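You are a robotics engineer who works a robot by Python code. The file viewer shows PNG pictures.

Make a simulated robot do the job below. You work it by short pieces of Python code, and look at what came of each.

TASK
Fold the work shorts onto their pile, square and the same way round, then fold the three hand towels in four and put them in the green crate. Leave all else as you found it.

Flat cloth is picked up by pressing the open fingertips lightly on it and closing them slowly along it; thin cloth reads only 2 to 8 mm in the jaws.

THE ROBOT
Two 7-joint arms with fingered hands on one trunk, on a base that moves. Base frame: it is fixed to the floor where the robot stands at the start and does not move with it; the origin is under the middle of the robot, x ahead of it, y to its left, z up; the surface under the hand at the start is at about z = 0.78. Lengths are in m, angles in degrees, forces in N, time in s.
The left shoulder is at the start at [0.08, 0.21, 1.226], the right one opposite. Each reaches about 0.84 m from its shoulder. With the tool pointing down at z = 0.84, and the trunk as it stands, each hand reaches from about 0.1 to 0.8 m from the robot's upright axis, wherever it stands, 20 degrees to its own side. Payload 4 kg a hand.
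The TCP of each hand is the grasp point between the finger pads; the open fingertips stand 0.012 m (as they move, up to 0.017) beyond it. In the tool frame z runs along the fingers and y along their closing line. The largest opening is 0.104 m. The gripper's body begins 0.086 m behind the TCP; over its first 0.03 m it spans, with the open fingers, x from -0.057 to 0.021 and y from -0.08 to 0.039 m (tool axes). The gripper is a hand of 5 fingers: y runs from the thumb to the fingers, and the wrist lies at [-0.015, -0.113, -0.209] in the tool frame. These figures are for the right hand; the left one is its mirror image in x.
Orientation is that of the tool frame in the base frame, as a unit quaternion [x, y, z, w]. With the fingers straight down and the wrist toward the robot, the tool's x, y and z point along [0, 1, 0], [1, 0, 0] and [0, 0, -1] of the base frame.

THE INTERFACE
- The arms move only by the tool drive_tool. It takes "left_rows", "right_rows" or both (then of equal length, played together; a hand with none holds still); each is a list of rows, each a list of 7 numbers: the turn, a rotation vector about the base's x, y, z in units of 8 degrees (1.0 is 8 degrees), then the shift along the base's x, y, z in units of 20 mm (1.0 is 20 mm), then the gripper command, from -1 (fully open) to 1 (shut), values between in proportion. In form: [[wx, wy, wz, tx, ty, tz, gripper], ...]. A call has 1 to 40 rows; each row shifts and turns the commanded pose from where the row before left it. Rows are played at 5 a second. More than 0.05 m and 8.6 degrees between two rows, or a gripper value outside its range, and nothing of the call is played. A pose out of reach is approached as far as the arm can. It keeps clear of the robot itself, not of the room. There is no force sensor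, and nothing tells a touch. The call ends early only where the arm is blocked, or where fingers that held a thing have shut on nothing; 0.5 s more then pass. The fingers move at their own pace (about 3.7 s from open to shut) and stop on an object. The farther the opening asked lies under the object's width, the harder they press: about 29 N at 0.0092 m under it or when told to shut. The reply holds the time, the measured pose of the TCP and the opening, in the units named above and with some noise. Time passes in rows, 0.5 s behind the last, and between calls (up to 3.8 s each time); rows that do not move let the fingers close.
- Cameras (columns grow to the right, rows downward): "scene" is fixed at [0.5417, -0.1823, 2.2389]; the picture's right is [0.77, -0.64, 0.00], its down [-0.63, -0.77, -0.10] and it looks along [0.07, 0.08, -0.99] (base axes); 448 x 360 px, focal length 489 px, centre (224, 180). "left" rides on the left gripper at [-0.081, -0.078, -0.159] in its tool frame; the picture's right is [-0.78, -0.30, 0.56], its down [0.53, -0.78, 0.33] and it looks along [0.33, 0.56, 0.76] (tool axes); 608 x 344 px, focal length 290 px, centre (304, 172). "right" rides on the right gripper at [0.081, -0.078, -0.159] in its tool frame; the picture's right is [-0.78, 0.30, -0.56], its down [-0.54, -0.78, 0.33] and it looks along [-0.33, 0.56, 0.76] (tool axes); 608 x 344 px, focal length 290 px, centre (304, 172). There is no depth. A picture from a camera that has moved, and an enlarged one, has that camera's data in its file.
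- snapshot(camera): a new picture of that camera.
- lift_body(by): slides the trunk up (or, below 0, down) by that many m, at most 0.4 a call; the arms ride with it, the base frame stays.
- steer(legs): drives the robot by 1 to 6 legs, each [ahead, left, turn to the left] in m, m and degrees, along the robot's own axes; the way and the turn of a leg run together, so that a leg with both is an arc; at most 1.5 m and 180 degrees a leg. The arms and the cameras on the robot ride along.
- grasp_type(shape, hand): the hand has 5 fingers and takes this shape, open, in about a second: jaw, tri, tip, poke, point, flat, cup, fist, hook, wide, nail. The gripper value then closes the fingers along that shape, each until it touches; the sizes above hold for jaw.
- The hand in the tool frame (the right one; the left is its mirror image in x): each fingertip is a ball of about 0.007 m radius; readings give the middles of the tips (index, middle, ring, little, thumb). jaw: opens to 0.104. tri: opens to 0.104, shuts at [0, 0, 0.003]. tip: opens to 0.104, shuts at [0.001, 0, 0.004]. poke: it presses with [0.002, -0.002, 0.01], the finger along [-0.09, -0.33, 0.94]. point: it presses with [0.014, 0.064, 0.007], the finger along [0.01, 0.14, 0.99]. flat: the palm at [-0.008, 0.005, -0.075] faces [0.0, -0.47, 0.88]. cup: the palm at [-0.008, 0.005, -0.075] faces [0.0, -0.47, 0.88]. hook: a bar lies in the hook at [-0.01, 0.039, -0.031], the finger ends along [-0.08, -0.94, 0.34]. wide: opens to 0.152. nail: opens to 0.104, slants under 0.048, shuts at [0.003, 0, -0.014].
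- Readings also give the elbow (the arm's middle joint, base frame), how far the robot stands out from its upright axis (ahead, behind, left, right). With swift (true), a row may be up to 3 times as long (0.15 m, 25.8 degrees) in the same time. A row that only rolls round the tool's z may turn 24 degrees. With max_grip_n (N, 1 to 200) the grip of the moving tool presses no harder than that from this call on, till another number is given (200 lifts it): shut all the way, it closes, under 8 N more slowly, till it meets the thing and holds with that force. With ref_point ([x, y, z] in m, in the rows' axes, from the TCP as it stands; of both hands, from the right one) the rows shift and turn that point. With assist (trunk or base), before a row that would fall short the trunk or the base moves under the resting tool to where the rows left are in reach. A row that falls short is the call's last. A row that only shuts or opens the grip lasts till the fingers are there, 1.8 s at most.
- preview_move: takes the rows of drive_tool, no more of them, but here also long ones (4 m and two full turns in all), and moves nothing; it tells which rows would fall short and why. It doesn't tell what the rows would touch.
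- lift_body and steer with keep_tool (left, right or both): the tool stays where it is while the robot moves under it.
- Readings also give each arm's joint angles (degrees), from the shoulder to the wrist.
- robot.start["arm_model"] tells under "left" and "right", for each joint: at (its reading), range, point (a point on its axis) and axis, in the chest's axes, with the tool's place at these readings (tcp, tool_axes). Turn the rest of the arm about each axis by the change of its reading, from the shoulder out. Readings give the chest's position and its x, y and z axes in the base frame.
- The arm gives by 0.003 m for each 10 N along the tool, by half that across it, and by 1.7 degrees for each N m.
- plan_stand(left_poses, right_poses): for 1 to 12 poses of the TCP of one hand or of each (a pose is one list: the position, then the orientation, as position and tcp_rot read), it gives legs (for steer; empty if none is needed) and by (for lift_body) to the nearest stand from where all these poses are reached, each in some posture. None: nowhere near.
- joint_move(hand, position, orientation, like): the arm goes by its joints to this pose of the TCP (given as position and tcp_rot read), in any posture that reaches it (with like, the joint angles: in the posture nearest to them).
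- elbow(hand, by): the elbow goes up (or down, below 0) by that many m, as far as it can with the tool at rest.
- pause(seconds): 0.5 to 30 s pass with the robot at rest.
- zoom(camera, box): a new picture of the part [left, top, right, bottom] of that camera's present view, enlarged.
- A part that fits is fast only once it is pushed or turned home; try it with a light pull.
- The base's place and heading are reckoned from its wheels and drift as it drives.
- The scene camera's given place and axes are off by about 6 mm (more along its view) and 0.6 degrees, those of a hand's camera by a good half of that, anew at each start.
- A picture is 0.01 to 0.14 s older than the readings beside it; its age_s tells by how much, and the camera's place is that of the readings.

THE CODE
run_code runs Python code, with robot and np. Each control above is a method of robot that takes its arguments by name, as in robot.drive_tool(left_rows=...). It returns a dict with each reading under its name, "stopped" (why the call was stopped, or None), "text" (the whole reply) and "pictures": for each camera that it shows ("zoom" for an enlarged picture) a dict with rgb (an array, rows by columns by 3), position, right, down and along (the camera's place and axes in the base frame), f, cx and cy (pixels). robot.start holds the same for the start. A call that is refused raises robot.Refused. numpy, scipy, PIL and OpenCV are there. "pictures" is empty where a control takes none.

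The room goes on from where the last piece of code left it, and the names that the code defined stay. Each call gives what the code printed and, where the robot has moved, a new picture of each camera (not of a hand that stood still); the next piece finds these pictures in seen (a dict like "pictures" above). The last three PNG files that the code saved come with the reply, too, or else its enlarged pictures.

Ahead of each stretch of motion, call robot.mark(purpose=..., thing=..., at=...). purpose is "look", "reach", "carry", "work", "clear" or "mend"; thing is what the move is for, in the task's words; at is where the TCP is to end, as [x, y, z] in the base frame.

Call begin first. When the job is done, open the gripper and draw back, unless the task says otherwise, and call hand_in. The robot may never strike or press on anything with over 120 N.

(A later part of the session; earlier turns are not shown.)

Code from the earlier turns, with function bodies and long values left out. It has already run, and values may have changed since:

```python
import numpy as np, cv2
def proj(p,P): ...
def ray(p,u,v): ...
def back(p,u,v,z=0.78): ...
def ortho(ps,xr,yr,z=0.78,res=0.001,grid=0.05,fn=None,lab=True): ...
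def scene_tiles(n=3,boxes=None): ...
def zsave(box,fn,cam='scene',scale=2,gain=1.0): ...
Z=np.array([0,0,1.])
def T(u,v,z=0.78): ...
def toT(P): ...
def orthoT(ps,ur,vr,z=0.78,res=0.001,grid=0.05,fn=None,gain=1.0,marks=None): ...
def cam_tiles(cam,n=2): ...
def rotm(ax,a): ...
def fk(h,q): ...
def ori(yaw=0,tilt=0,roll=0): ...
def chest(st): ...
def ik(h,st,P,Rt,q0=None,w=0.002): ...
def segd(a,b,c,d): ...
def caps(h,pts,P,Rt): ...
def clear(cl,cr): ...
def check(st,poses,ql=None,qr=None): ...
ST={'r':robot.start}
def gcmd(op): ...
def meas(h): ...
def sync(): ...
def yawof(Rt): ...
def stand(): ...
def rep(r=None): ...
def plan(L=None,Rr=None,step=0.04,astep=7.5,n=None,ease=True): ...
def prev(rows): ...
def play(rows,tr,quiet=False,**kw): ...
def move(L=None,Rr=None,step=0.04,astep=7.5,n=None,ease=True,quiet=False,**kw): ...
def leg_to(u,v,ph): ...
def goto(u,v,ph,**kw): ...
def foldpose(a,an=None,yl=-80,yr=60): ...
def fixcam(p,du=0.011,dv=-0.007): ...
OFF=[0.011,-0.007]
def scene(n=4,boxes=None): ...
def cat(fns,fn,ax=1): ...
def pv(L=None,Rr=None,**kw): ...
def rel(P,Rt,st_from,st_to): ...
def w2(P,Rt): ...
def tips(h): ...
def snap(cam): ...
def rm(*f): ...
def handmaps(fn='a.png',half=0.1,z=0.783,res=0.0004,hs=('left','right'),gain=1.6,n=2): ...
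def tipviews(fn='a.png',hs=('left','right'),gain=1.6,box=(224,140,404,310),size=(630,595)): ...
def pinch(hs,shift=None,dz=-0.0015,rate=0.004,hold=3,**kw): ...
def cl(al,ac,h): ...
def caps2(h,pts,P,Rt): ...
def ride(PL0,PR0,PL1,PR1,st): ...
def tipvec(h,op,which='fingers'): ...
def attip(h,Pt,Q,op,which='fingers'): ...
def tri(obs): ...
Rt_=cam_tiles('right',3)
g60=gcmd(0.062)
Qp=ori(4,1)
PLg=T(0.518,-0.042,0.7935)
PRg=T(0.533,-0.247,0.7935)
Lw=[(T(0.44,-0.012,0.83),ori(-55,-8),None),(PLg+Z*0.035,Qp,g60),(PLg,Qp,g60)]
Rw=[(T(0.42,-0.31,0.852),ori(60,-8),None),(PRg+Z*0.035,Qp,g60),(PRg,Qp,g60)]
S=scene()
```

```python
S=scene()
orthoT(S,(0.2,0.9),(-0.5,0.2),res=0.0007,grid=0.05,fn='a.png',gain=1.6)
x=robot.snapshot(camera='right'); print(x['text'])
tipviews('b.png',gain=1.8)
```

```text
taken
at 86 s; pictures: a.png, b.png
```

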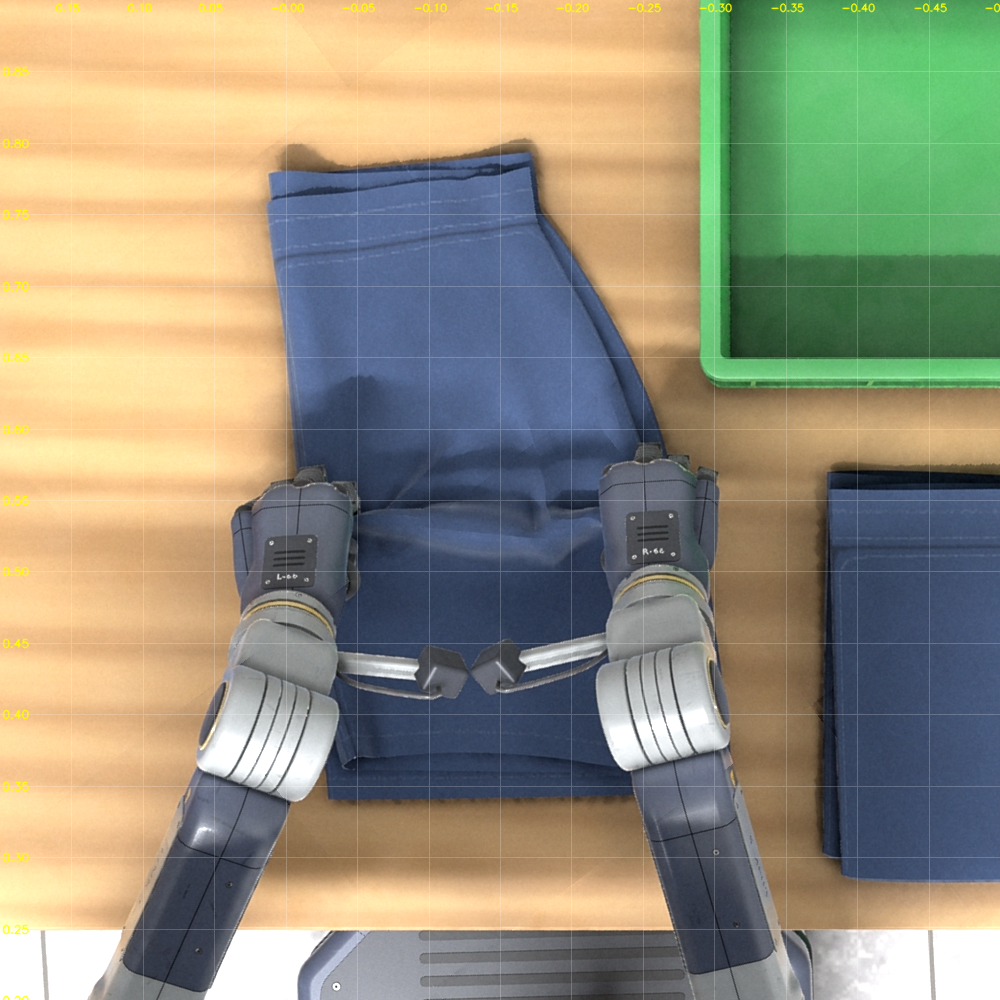

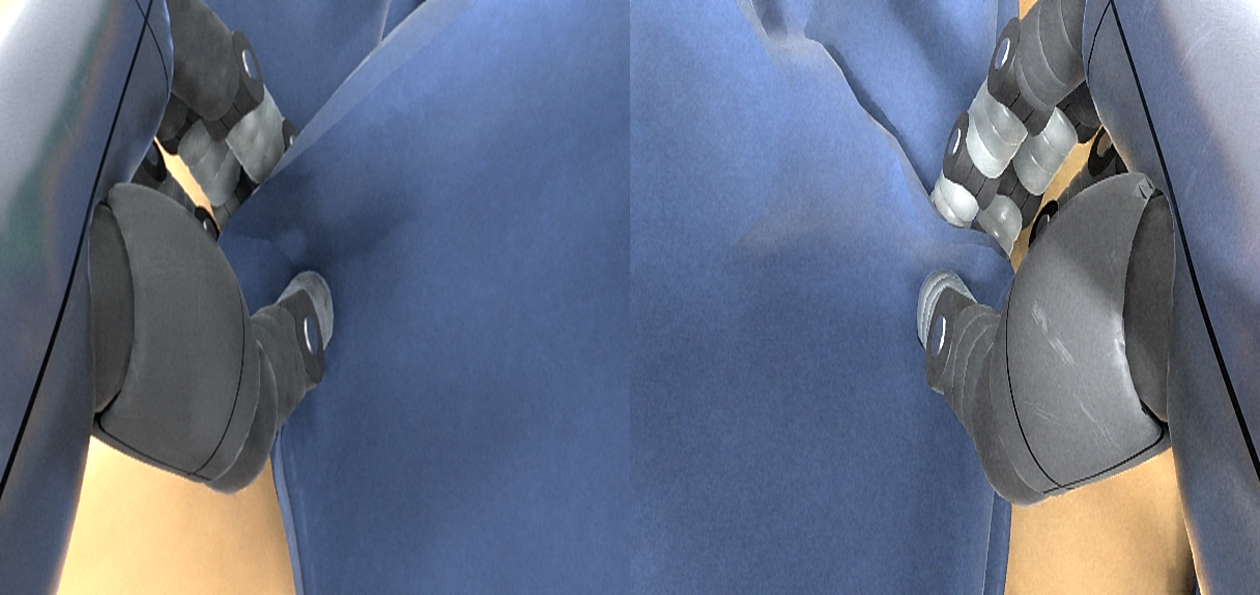

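```python
robot.mark(purpose='carry',thing='work shorts',at=T(0.30,-0.63,0.83).tolist())
r=move([(T(0.52,-0.040,0.86),ori(3,1))],[(T(0.533,-0.249,0.86),ori(5,1))],step=0.012)
S=scene()
orthoT(S,(0.2,0.9),(-0.5,0.2),res=0.0007,grid=0.05,fn='a.png',gain=1.6)
```

```text
t=88.7 stopped=None stand=[ 0.021 -0.148  2.1    1.227]
  left T [ 0.5197 -0.0406  0.8596] err [-0.3 -0.6 -0.4] yaw 3 z [ 0.02 -0.   -1.  ] open 0.0085 q [16, 18, -42, 99, -6, -79, 29] elb [0.16 0.1  0.94]
  right T [ 0.5331 -0.2495  0.8597] err [ 0.1 -0.5 -0.3] yaw 5 z [ 0.02  0.   -1.  ] open 0.0102 q [-10, 14, -3, 100, -6, -76, 10] elb [ 0.16 -0.35  0.93]
at 89 s; pictures: scene, right, left, a.png
```

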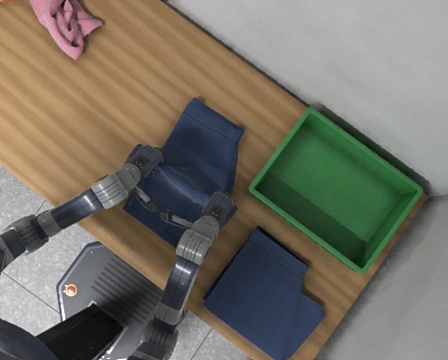

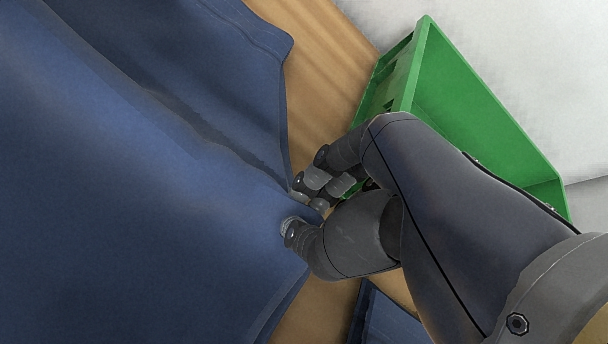

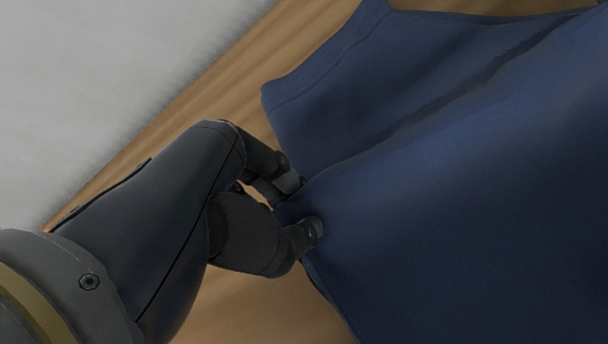

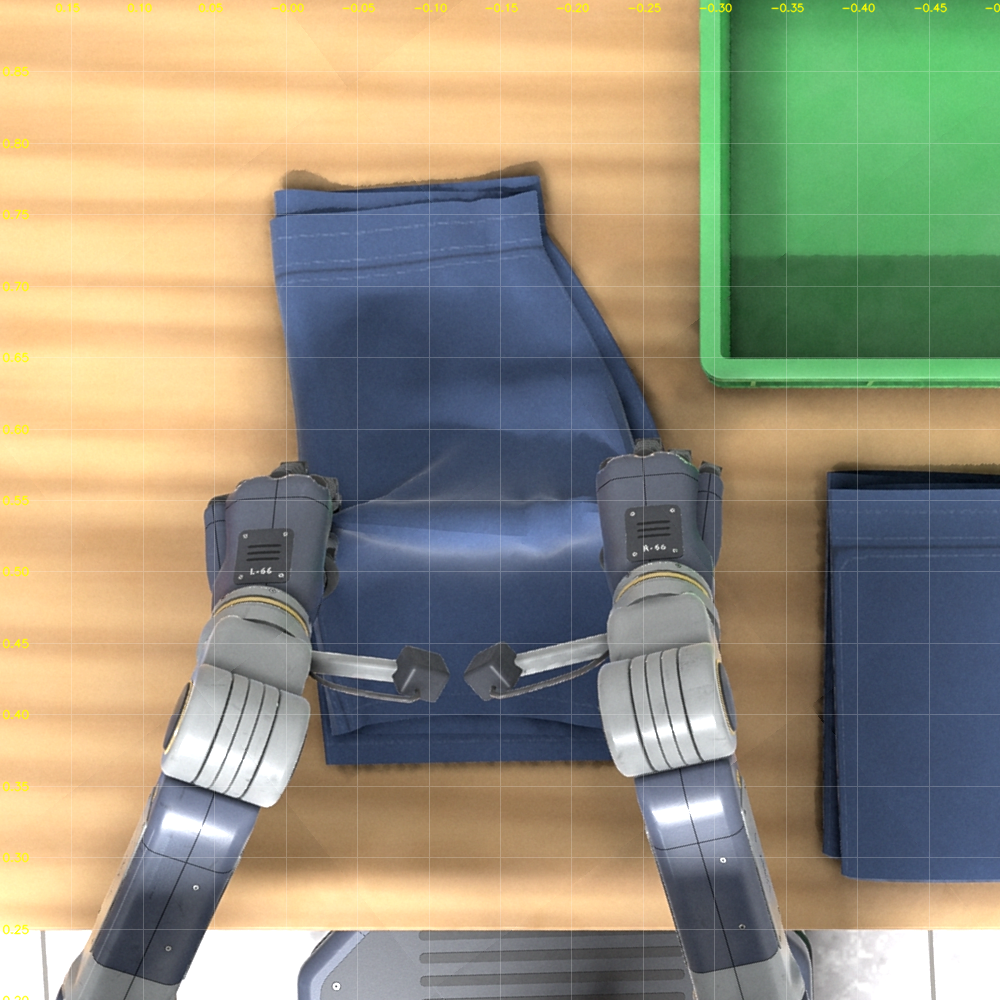

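```python
st1=stand(); st2=(-0.05,-0.385,-2,st1[3])
def two(u,vl,z,tilt,yaw=0.7,w=0.209,splay=2):
    a=np.radians(yaw)
    return (T(u,vl,z),ori(yaw-splay,tilt),None),(T(u+w*np.sin(a),vl-w*np.cos(a),z),ori(yaw+splay,tilt),None)
lift=[two(0.525,-0.040,0.95,8,3.7),two(0.54,-0.05,1.04,18,3.7),two(0.565,-0.10,1.085,24,4.5)]
lay=[two(0.578,-0.415,1.075,25),two(0.535,-0.415,1.04,26),two(0.475,-0.415,0.985,28),two(0.42,-0.415,0.935,30),two(0.36,-0.415,0.88,33),two(0.30,-0.415,0.832,36)]
for k in (0,1): 
    P,Q=rel(lift[-1][k][0],lift[-1][k][1],st1,st2); print(toT(P))
r=pv([a[0] for a in lift]+[w2(*a[0][:2]) for a in lay],[a[1] for a in lift]+[w2(*a[1][:2]) for a in lay])
q=ST['r']; ql,qr=check(st1,[(a[0][0],a[0][1],a[1][0],a[1][1]) for a in lift],np.array(q['left_joint angles']),np.array(q['right_joint angles']))
_=check(st2,[(a[0][0],a[0][1],a[1][0],a[1][1]) for a in lay],ql,qr)
```

```text
[ 0.49574412 -0.37623862  1.085     ]
[ 0.4972032  -0.58523353  1.085     ]
21 rows: every row is in reach
L [ 14.  25. -41. 108.  -5. -88.  29.] 0.000 0 elb [0.2  0.11 0.95] | R [-10.  19.  -3. 109.  -6. -84.   8.] 0.000 0 elb [ 0.19 -0.34  0.94] clr 0.004
L [  9.  35. -39. 113.  -6. -93.  31.] 0.000 0 elb [0.24 0.11 0.97] | R [ -9.  27.  -3. 116.  -5. -89.   5.] 0.000 0 elb [ 0.23 -0.33  0.95] clr 0.006
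L [ -0.  45. -40. 107. -11. -94.  38.] 0.000 0 elb [0.29 0.08 1.  ] | R [ -2.  33.   2. 115.   3. -87.  -3.] 0.000 0 elb [ 0.25 -0.35  0.97] clr 0.007
L [ -5.  52. -38.  85. -10. -81.  42.] 0.000 0 elb [ 0.26 -0.19  1.03] | R [  3.  41.   4.  96.   8. -75.  -9.] 0.000 0 elb [ 0.2  -0.61  0.99] clr 0.007
L [ -3.  43. -42.  94. -16. -82.  45.] 0.000 0 elb [ 0.23 -0.18  1.  ] | R [  3.  29.   5. 105.  10. -72. -11.] 0.000 0 elb [ 0.15 -0.61  0.96] clr 0.007
L [ -1.  27. -49. 103. -30. -79.  50.] 0.000 0 elb [ 0.16 -0.17  0.95] | R [  4.  10.   6. 115.  14. -62. -14.] 0.000 0 elb [ 0.05 -0.6   0.93] clr 0.007
L [  0.  10. -54. 106. -46. -71.  55.] 0.000 0 elb [ 0.08 -0.16  0.93] | R [  4.  -9.   7. 120.  21. -46. -20.] 0.000 0 elb [-0.05 -0.59  0.93] clr 0.007
L [ -4.  -9. -50. 104. -68. -59.  67.] 0.000 0 elb [-0.02 -0.16  0.93] | R [ -5. -29.  14. 118.  37. -23. -33.] 0.000 0 elb [-0.14 -0.6   0.97] clr 0.008
L [-13. -19. -46.  97. -87. -59.  87.] 0.000 0 elb [-0.07 -0.14  0.95] | R [ 19. -40.   5. 111.  92. -28. -97.] 0.000 0 elb [-0.17 -0.52  1.01] clr 0.008
at 89 s; pictures: scene
```

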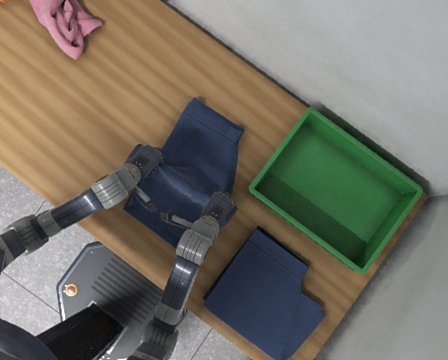

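```python
r=move([a[0] for a in lift],[a[1] for a in lift],step=0.025)
zsave([90,90,290,250],'a.png',gain=1.8)
```

```text
t=91.9 stopped=None stand=[ 0.021 -0.148  2.1    1.226]
  left T [ 0.5655 -0.1004  1.0844] err [ 0.5 -0.4 -0.6] yaw 2 z [ 0.41  0.02 -0.91] open 0.0082 q [1, 45, -42, 108, -11, -95, 39] elb [0.29 0.09 1.  ]
  right T [ 0.5815 -0.3087  1.0849] err [ 0.1 -0.3 -0.1] yaw 7 z [ 0.41  0.05 -0.91] open 0.0099 q [-2, 33, 2, 116, 3, -88, -3] elb [ 0.25 -0.35  0.96]
at 92 s; pictures: scene, right, left, a.png
```

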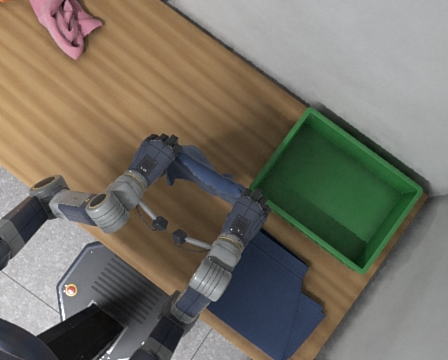

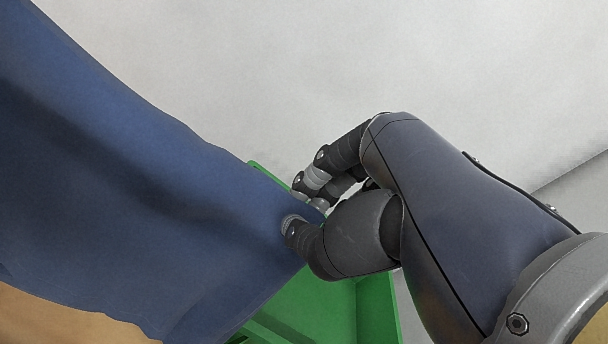

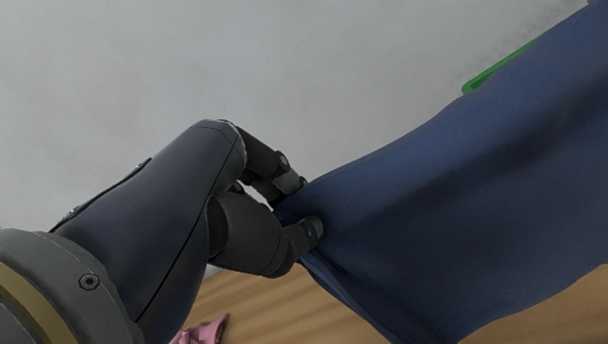

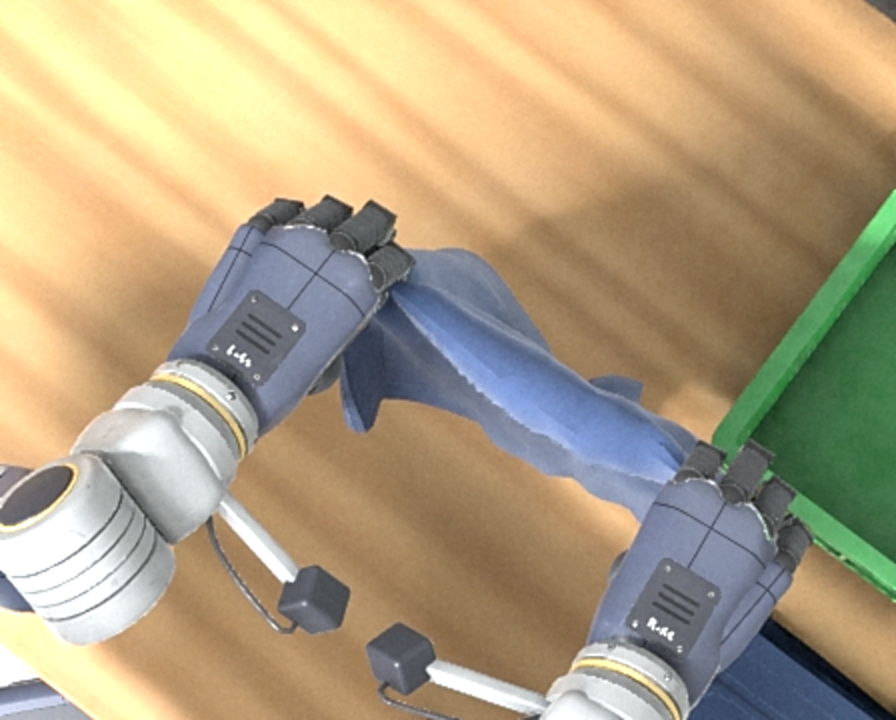

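```python
r=goto(*st2[:3])
S=scene()
orthoT(S,(0.15,0.75),(-0.8,-0.2),z=0.81,res=0.0007,grid=0.05,fn='a.png',gain=1.6)
```

```text
leg [-0.072 -0.237 -4.1  ]
t=97.8 stopped=None stand=[-0.054 -0.388 -2.1    1.226]
  left T [ 0.4932 -0.3867  1.0846] err [0. 0. 0.] yaw -2 z [ 0.41 -0.01 -0.91] open 0.0082 q [1, 45, -42, 108, -11, -95, 39] elb [ 0.24 -0.18  1.  ]
  right T [ 0.494  -0.5954  1.0847] err [0. 0. 0.] yaw 2 z [ 0.41  0.02 -0.91] open 0.0095 q [-2, 33, 2, 116, 3, -88, -3] elb [ 0.16 -0.61  0.96]
at 99 s; pictures: scene, right, left, a.png
```

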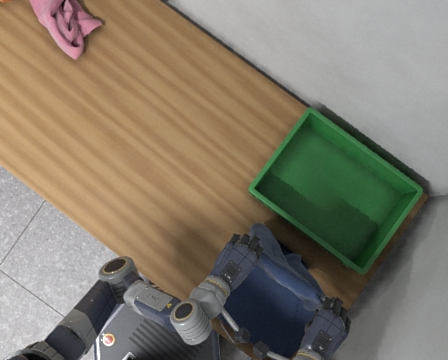

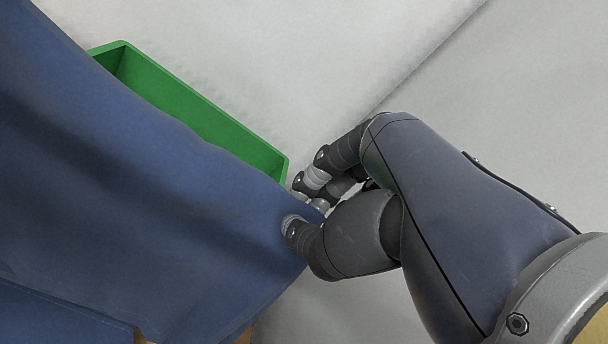

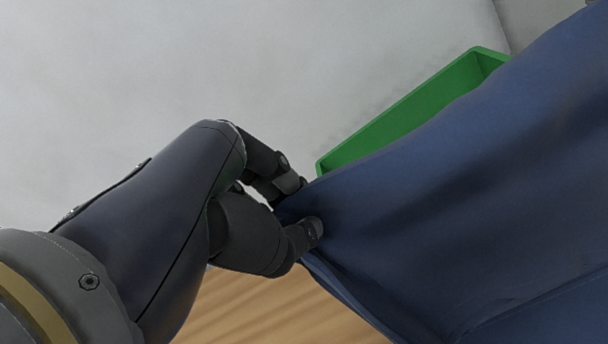

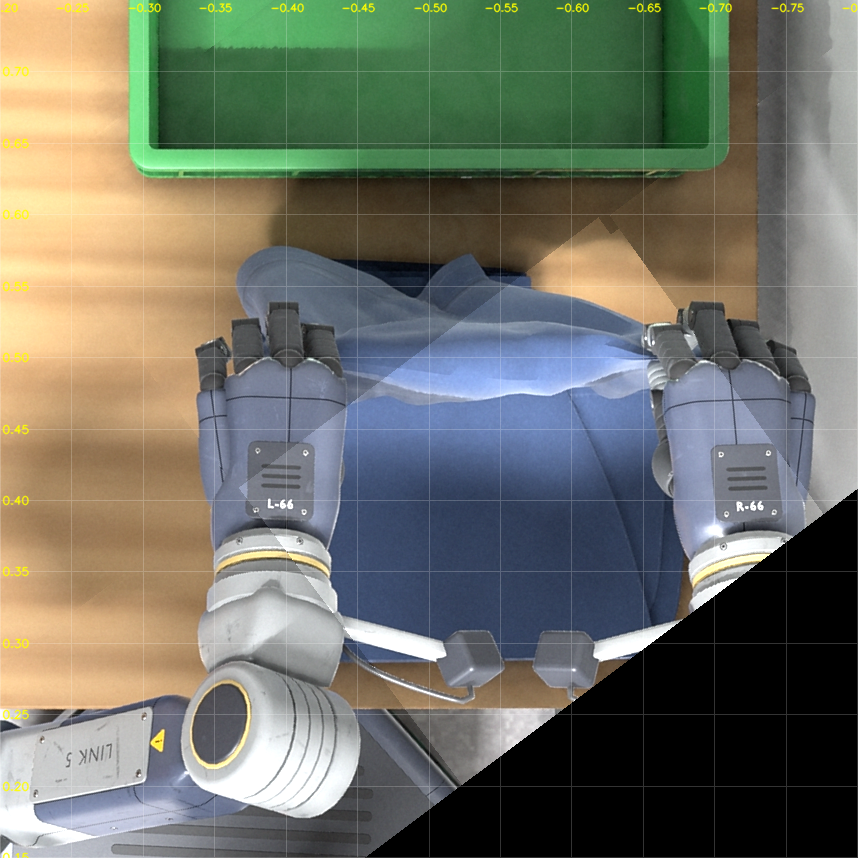

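```python
W=0.215
lay=[two(0.503,-0.410,1.082,24,w=W),two(0.502,-0.413,1.04,26,w=W),two(0.492,-0.413,0.99,28,w=W),two(0.455,-0.413,0.955,29,w=W)]
r=move([a[0] for a in lay],[a[1] for a in lay],step=0.018)
S=scene()
orthoT(S,(0.15,0.75),(-0.8,-0.2),z=0.81,res=0.0007,grid=0.05,fn='a.png',gain=1.6)
```

```text
t=104.9 stopped=None stand=[-0.054 -0.388 -2.1    1.226]
  left T [ 0.4545 -0.4133  0.9552] err [-0.5 -0.3  0.2] yaw -2 z [ 0.49 -0.01 -0.87] open 0.0082 q [5, 18, -55, 106, -36, -74, 52] elb [ 0.12 -0.16  0.94]
  right T [ 0.4579 -0.626   0.9548] err [ 0.2  2.  -0.2] yaw 2 z [ 0.48  0.02 -0.87] open 0.0095 q [3, 1, 6, 117, 15, -53, -15] elb [ 0.   -0.6   0.93]
at 105 s; pictures: scene, right, left, a.png
```

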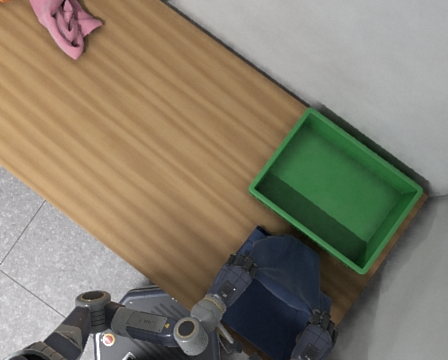

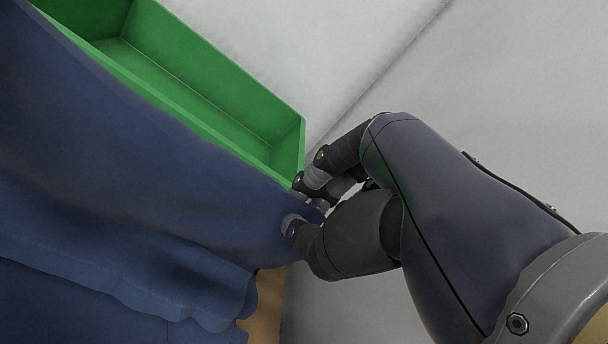

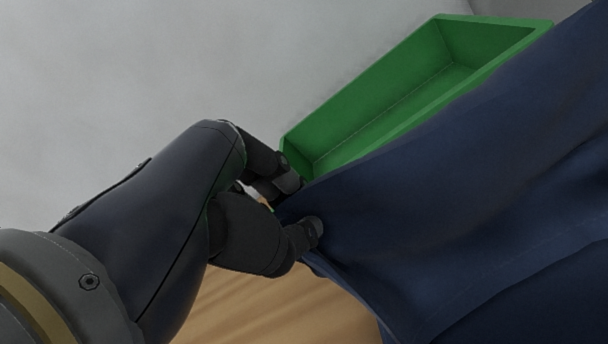

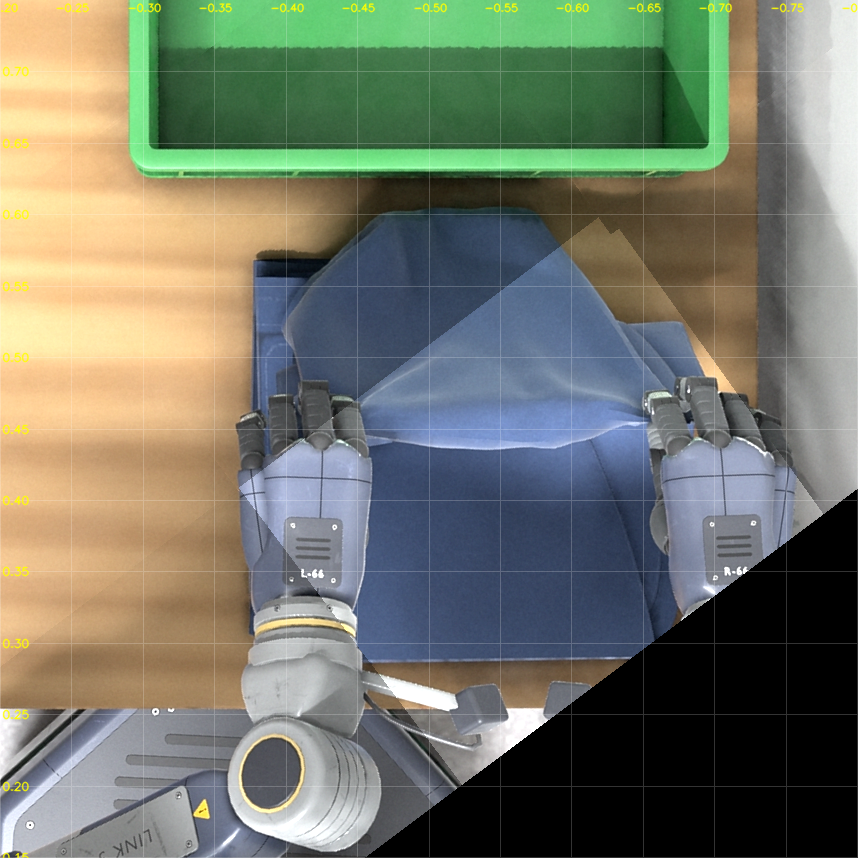

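```python
zsave([235,215,335,295],'a.png',gain=2.0)
zsave([0,120,340,344],'b.png',cam='right',gain=2.4)
zsave([280,120,608,344],'c.png',cam='left',gain=3.0)
```

```text
at 105 s; pictures: a.png, b.png, c.png
```

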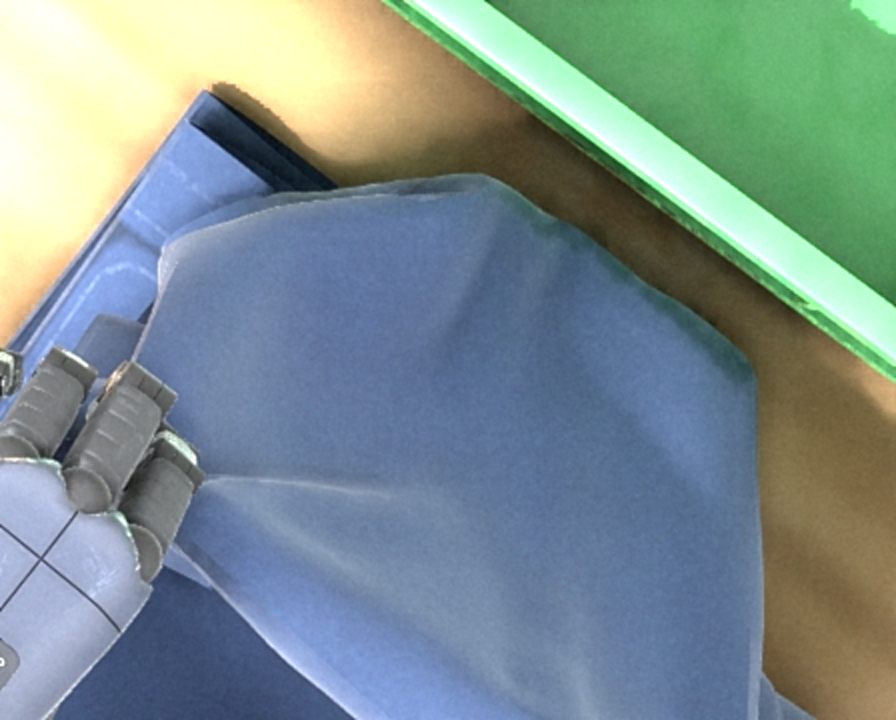

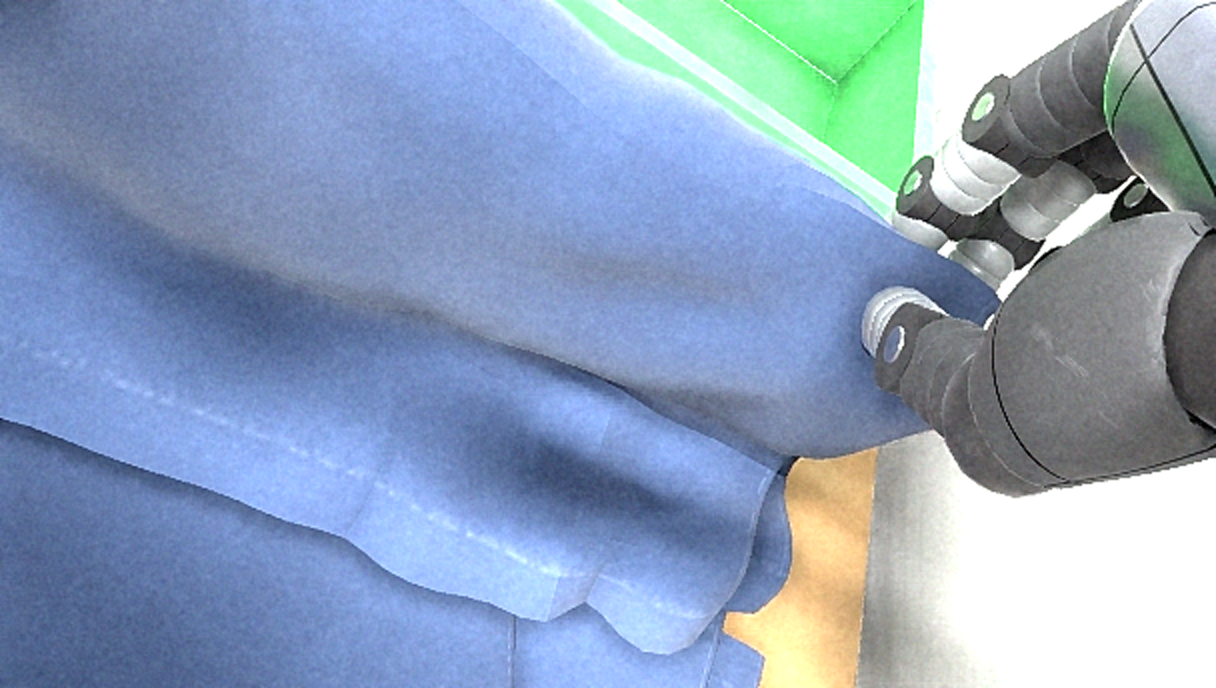

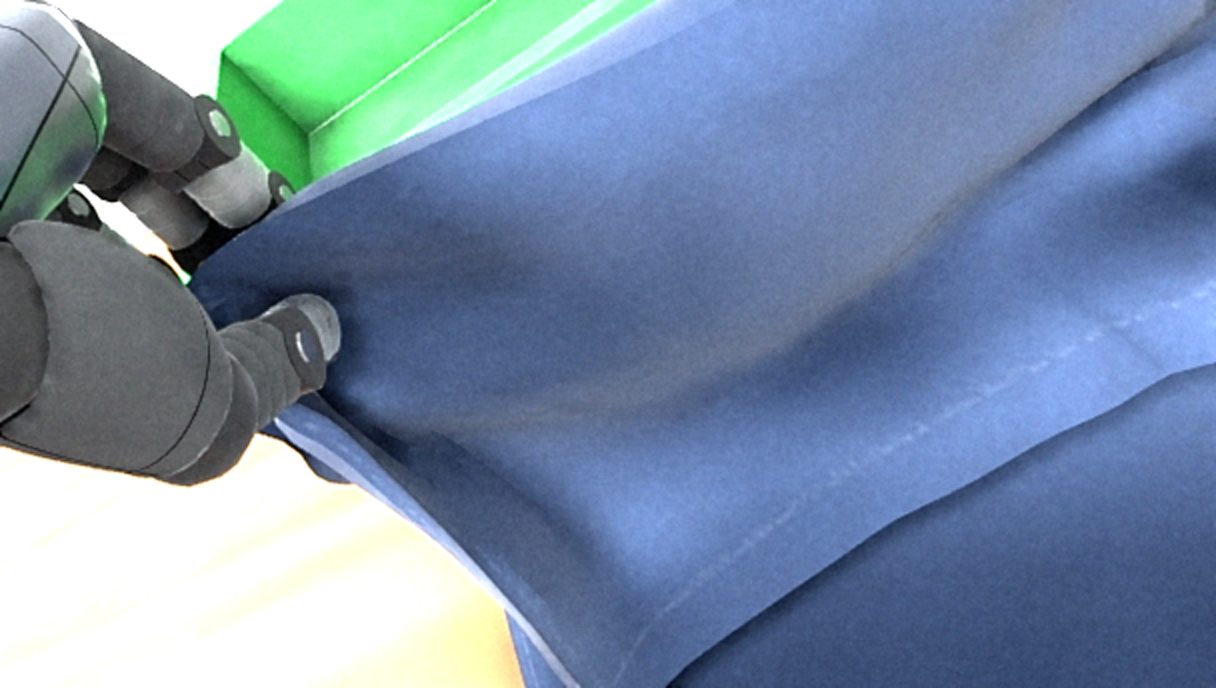

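```python
robot.mark(purpose='mend',thing='work shorts',at=T(0.30,-0.626,0.832).tolist())
r=robot.lift_body(by=0.10); ST['r']=r; sync()
W=0.213
up=[two(0.48,-0.412,1.09,16,w=W),two(0.55,-0.412,1.10,0,w=W)]
r=pv([a[0] for a in up],[a[1] for a in up],step=0.02,astep=4)
if 'every row' in r['text']: r=move([a[0] for a in up],[a[1] for a in up],step=0.02,astep=4)
S=scene()
orthoT(S,(0.15,0.75),(-0.8,-0.2),z=0.83,res=0.0007,grid=0.05,fn='a.png',gain=1.6)
```

```text
10 rows: every row is in reach
t=109.3 stopped=None stand=[-0.054 -0.388 -2.1    1.326]
  left T [ 0.5498 -0.4124  1.1004] err [-0.2 -0.4  0.4] yaw -1 z [ 0. -0. -1.] open 0.0078 q [-6, 55, -33, 76, 6, -93, 38] elb [ 0.27 -0.21  1.14]
  right T [ 0.553  -0.6253  1.1006] err [ 0.4 -0.3  0.6] yaw 3 z [-0.  0. -1.] open 0.0092 q [1, 46, 3, 84, 4, -93, -8] elb [ 0.22 -0.62  1.1 ]
at 110 s; pictures: scene, right, left, a.png
```

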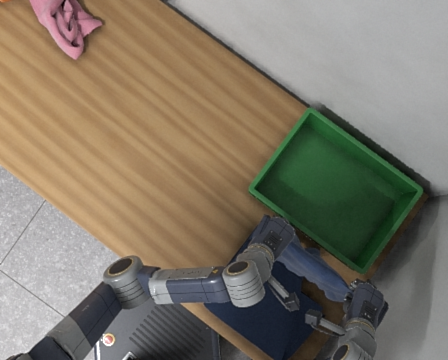

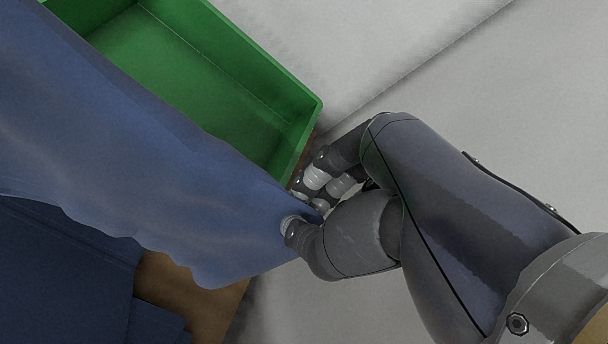

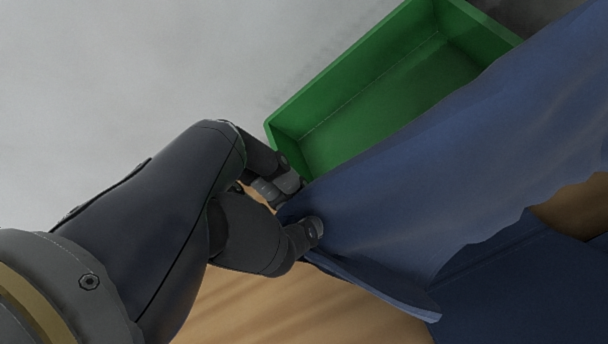

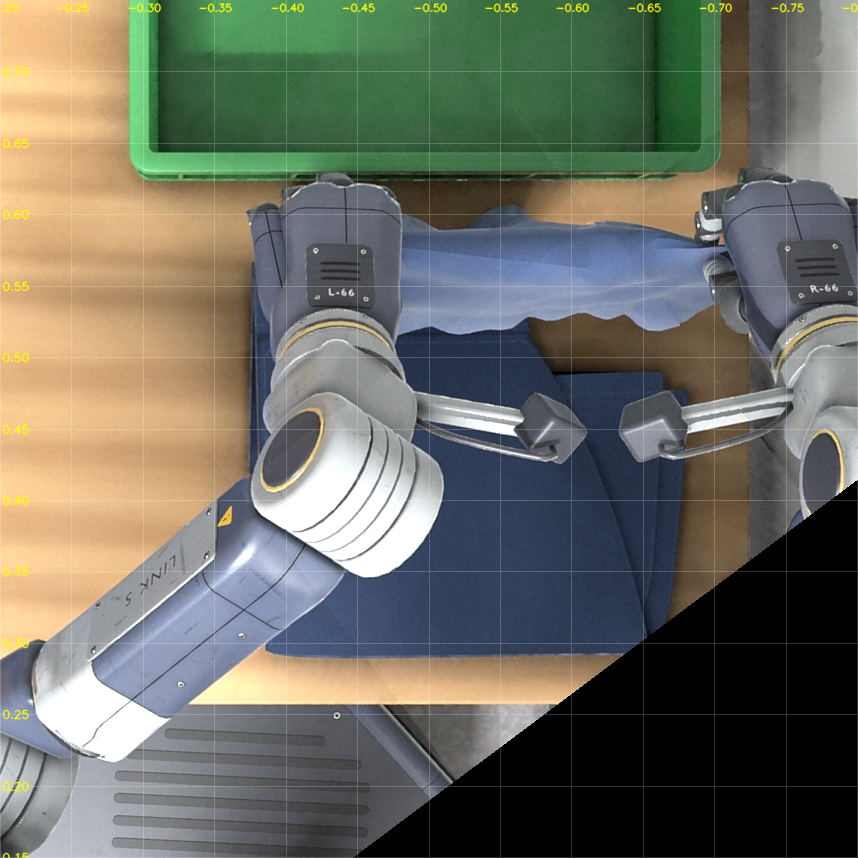

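```python
pr=snap('right'); pl=snap('left'); ps=fixcam(snap('scene'),*OFF)
def sp(u,v,z): 
    uv,_=proj(ps,T(u,v,z)); return (ps,uv[0],uv[1])
print('hem outer',tri([(pr,206,288),sp(0.519,-0.665,0.83)]))
print('hem step',tri([(pr,127,238),(pl,527,208)]))
for z in (0.92,0.94,0.96): print(z,toT(back(pl,440,318,z)),toT(back(pl,427,288,z)))
zsave([280,150,608,344],'a.png',cam='left',gain=2.6)
zsave([245,225,345,305],'b.png',gain=2.0)
```

```text
hem outer (array([ 0.5161244 , -0.63123257,  0.94698588]), [0.0034, 0.0034])
hem step (array([ 0.52068087, -0.54065694,  0.97324072]), [0.0029, 0.0029])
0.92 [ 0.47973562 -0.42626469  0.92      ] [ 0.50806463 -0.42937169  0.92      ]
0.94 [ 0.4791466  -0.43018895  0.94      ] [ 0.50579933 -0.43311211  0.94      ]
0.96 [ 0.47855757 -0.43411321  0.96      ] [ 0.50353403 -0.43685252  0.96      ]
at 112 s; pictures: a.png, b.png
```

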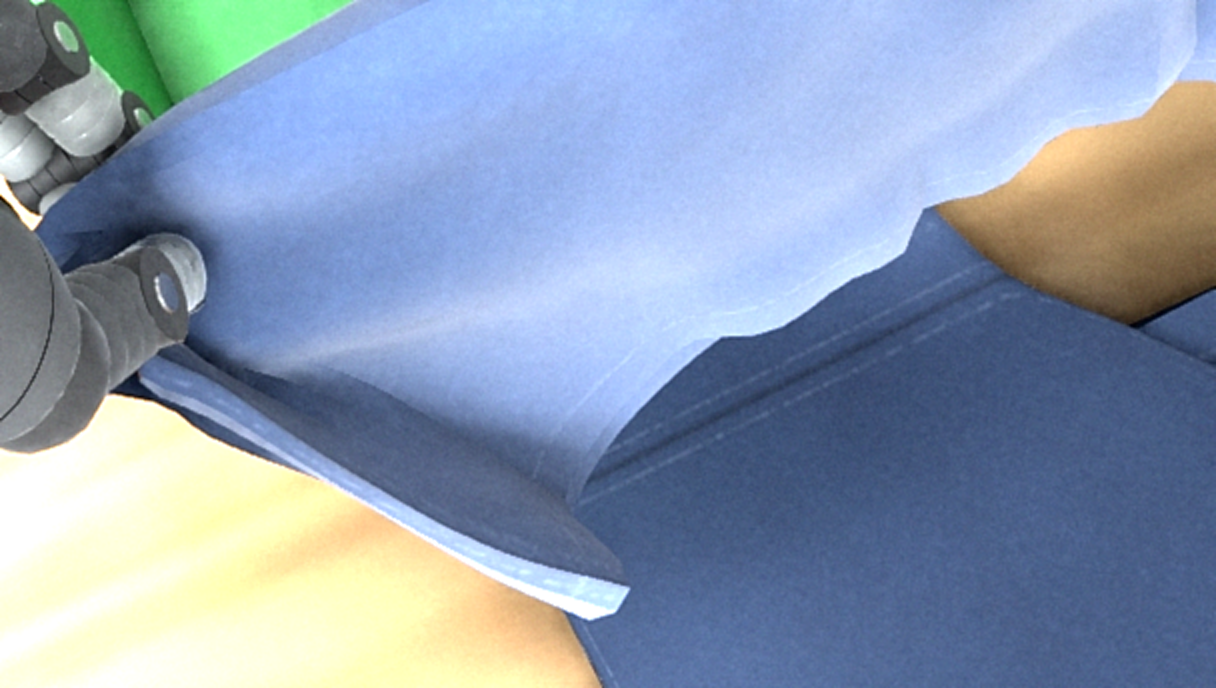

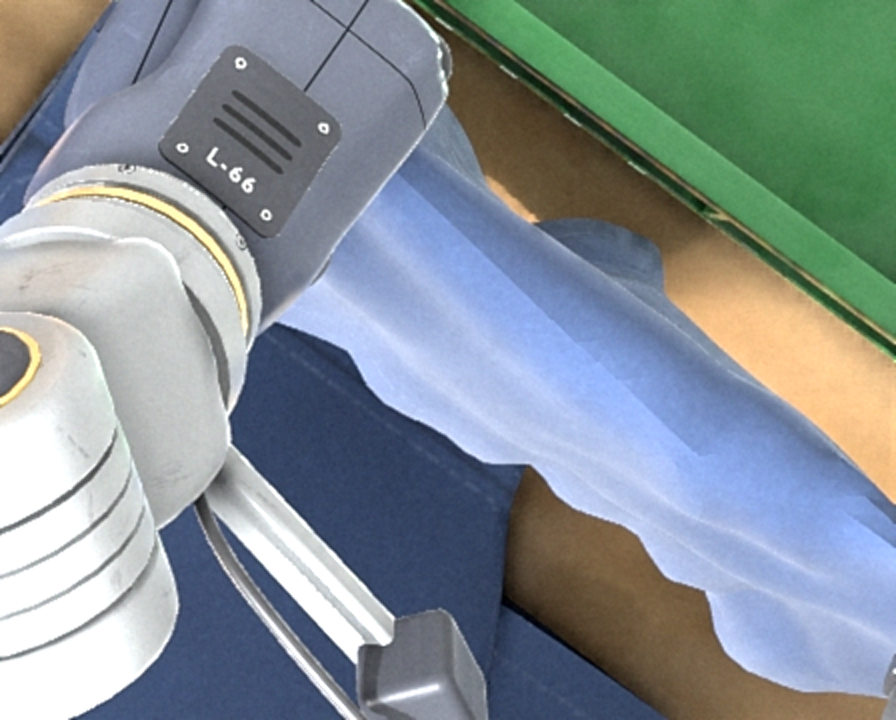

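```python
lay=[two(0.56,-0.412,1.06,-3,w=W),two(0.55,-0.412,1.02,-3,w=W),two(0.538,-0.412,0.972,-2,w=W),two(0.47,-0.413,0.95,5,w=W),two(0.40,-0.414,0.912,16,w=W)]
r=pv([a[0] for a in lay],[a[1] for a in lay],step=0.02,astep=4)
robot.mark(purpose='carry',thing='work shorts',at=T(0.30,-0.626,0.832).tolist())
if 'every row' in r['text']: r=move([a[0] for a in lay],[a[1] for a in lay],step=0.02,astep=4)
S=scene()
orthoT(S,(0.15,0.75),(-0.8,-0.2),z=0.815,res=0.0007,grid=0.05,fn='a.png',gain=1.6)
```

```text
17 rows: every row is in reach
t=115.4 stopped=None stand=[-0.054 -0.388 -2.1    1.326]
  left T [ 0.3999 -0.414   0.9133] err [-0.1  0.   1.3] yaw -1 z [ 0.28 -0.   -0.96] open 0.0075 q [1, 3, -48, 95, -40, -63, 56] elb [ 0.04 -0.17  1.03]
  right T [ 0.4021 -0.6274  0.9138] err [-0.5 -0.5  1.8] yaw 3 z [ 0.27  0.01 -0.96] open 0.0092 q [3, -11, 5, 106, 16, -44, -19] elb [-0.06 -0.6   1.03]
at 116 s; pictures: scene, right, left, a.png
```

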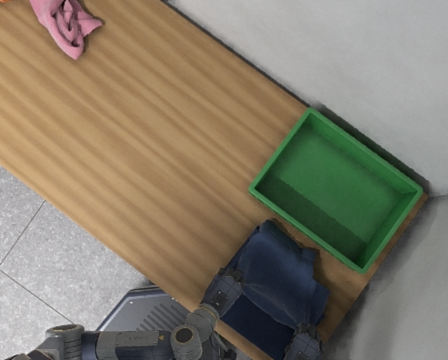

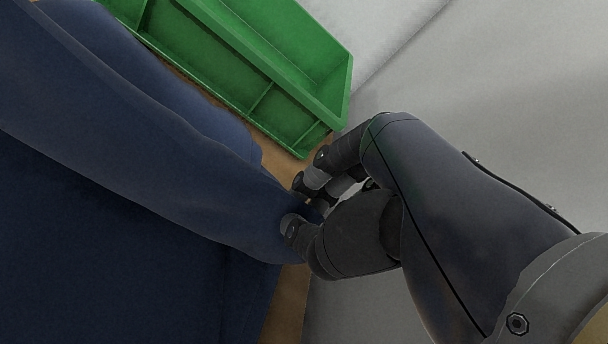

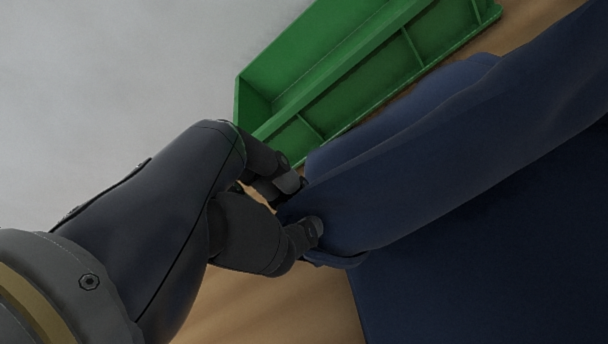

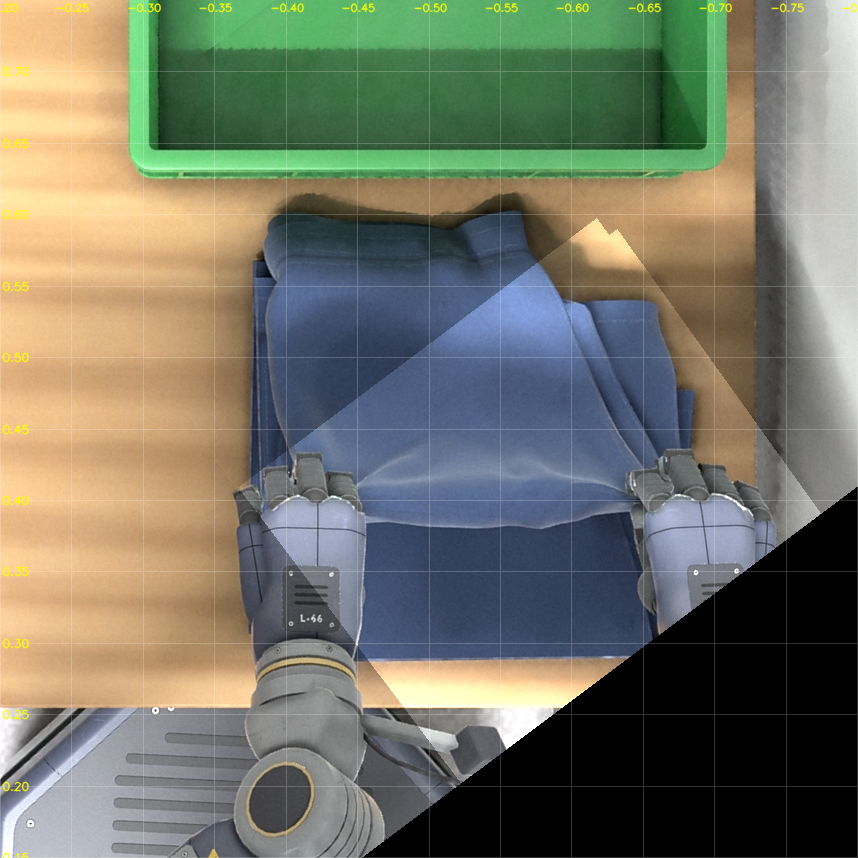

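```python
lay=[two(0.35,-0.413,0.872,26,w=W),two(0.305,-0.412,0.836,36,w=W)]
r=pv([a[0] for a in lay],[a[1] for a in lay],step=0.015,astep=3)
if 'every row' in r['text']: r=move([a[0] for a in lay],[a[1] for a in lay],step=0.015,astep=3)
S=scene()
orthoT(S,(0.15,0.75),(-0.8,-0.2),z=0.815,res=0.0007,grid=0.05,fn='a.png',gain=1.6)
print(tips('left'),tips('right'))
```

```text
11 rows: every row is in reach
t=118.0 stopped=stopped in row 11 (right hand): the arm was blocked; the commanded pose is now the measured one stand=[-0.054 -0.388 -2.1    1.326]
  left T [ 0.318  -0.4119  0.8494] err [13.   0.1 13.4] yaw -1 z [ 0.55 -0.01 -0.83] open 0.0075 q [-4, -17, -45, 82, -94, -50, 100] elb [-0.07 -0.16  1.04]
  right T [ 0.3211 -0.6255  0.8496] err [13.5 -0.6 13.6] yaw 2 z [ 0.54  0.02 -0.84] open 0.0092 q [-36, -37, 19, 95, 54, 14, -37] elb [-0.15 -0.71  1.1 ]
time_s: 118.0
left_position: [0.4042, -0.3277, 0.8494]
left_tcp_rot: [0.602, 0.744, 0.223, 0.182]
left_opening: 0.0075
left_shape: jaw
left_fingertips: [[-0.006, 0.0115, 0.0046], [0.0108, 0.011, 0.0037], [0.0268, 0.0066, 0.0002], [0.043, 0.0083, -0.0119], [-0.0023, -0.0043, 0.0008]]
left_joint angles: [-3.8, -17.4, -44.9, 82.4, -93.7, -49.5, 99.7]
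left_elbow: [-0.027, -0.171, 1.044]
right_position: [0.4564, -0.5349, 0.8496]
right_tcp_rot: [0.579, 0.764, 0.226, 0.171]
right_opening: 0.0092
right_shape: jaw
right_fingertips: [[0.0069, 0.0129, 0.0041], [-0.0109, 0.0127, 0.0041], [-0.027, 0.0072, -0.0001], [-0.0425, 0.01, -0.0122], [0.0029, -0.0032, -0.0004]]
right_joint angles: [-35.7, -37.4, 18.6, 94.8, 53.6, 13.5, -36.6]
right_elbow: [0.018, -0.724, 1.099]
left joints allow a turn about the tool's z of: [30.0, -90.0]
right joints allow a turn about the tool's z of: [40.0, -70.0]
trunk travel left (down, up): [-0.701, 0.139]
robot x, y, heading: [0.0371, -0.3899, 11.2]
stands out: [0.42, 0.27, 0.3, 0.38]
chest position: [0.0397, -0.3931, 1.3258]
chest axes: [[0.9817, 0.1903, -0.0005], [-0.1903, 0.9817, -0.0005], [0.0004, 0.0006, 1.0]]
stopped in row 11 (right hand): the arm was blocked; the commanded pose is now the measured one
[[ 0.32996253 -0.41816367  0.85192073]
 [ 0.32942911 -0.40134625  0.85235652]
 [ 0.32419162 -0.38522262  0.8528115 ]
 [ 0.31930317 -0.3688823   0.86380409]
 [ 0.31477493 -0.41413218  0.84636612]] [[ 0.3338614  -0.61811036  0.85317639]
 [ 0.33443707 -0.63590179  0.85306016]
 [ 0.32821587 -0.65227612  0.85358759]
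 [ 0.32463759 -0.66794413  0.86525846]
 [ 0.31808354 -0.62277126  0.84819691]]
at 118 s; pictures: scene, right, left, a.png
```

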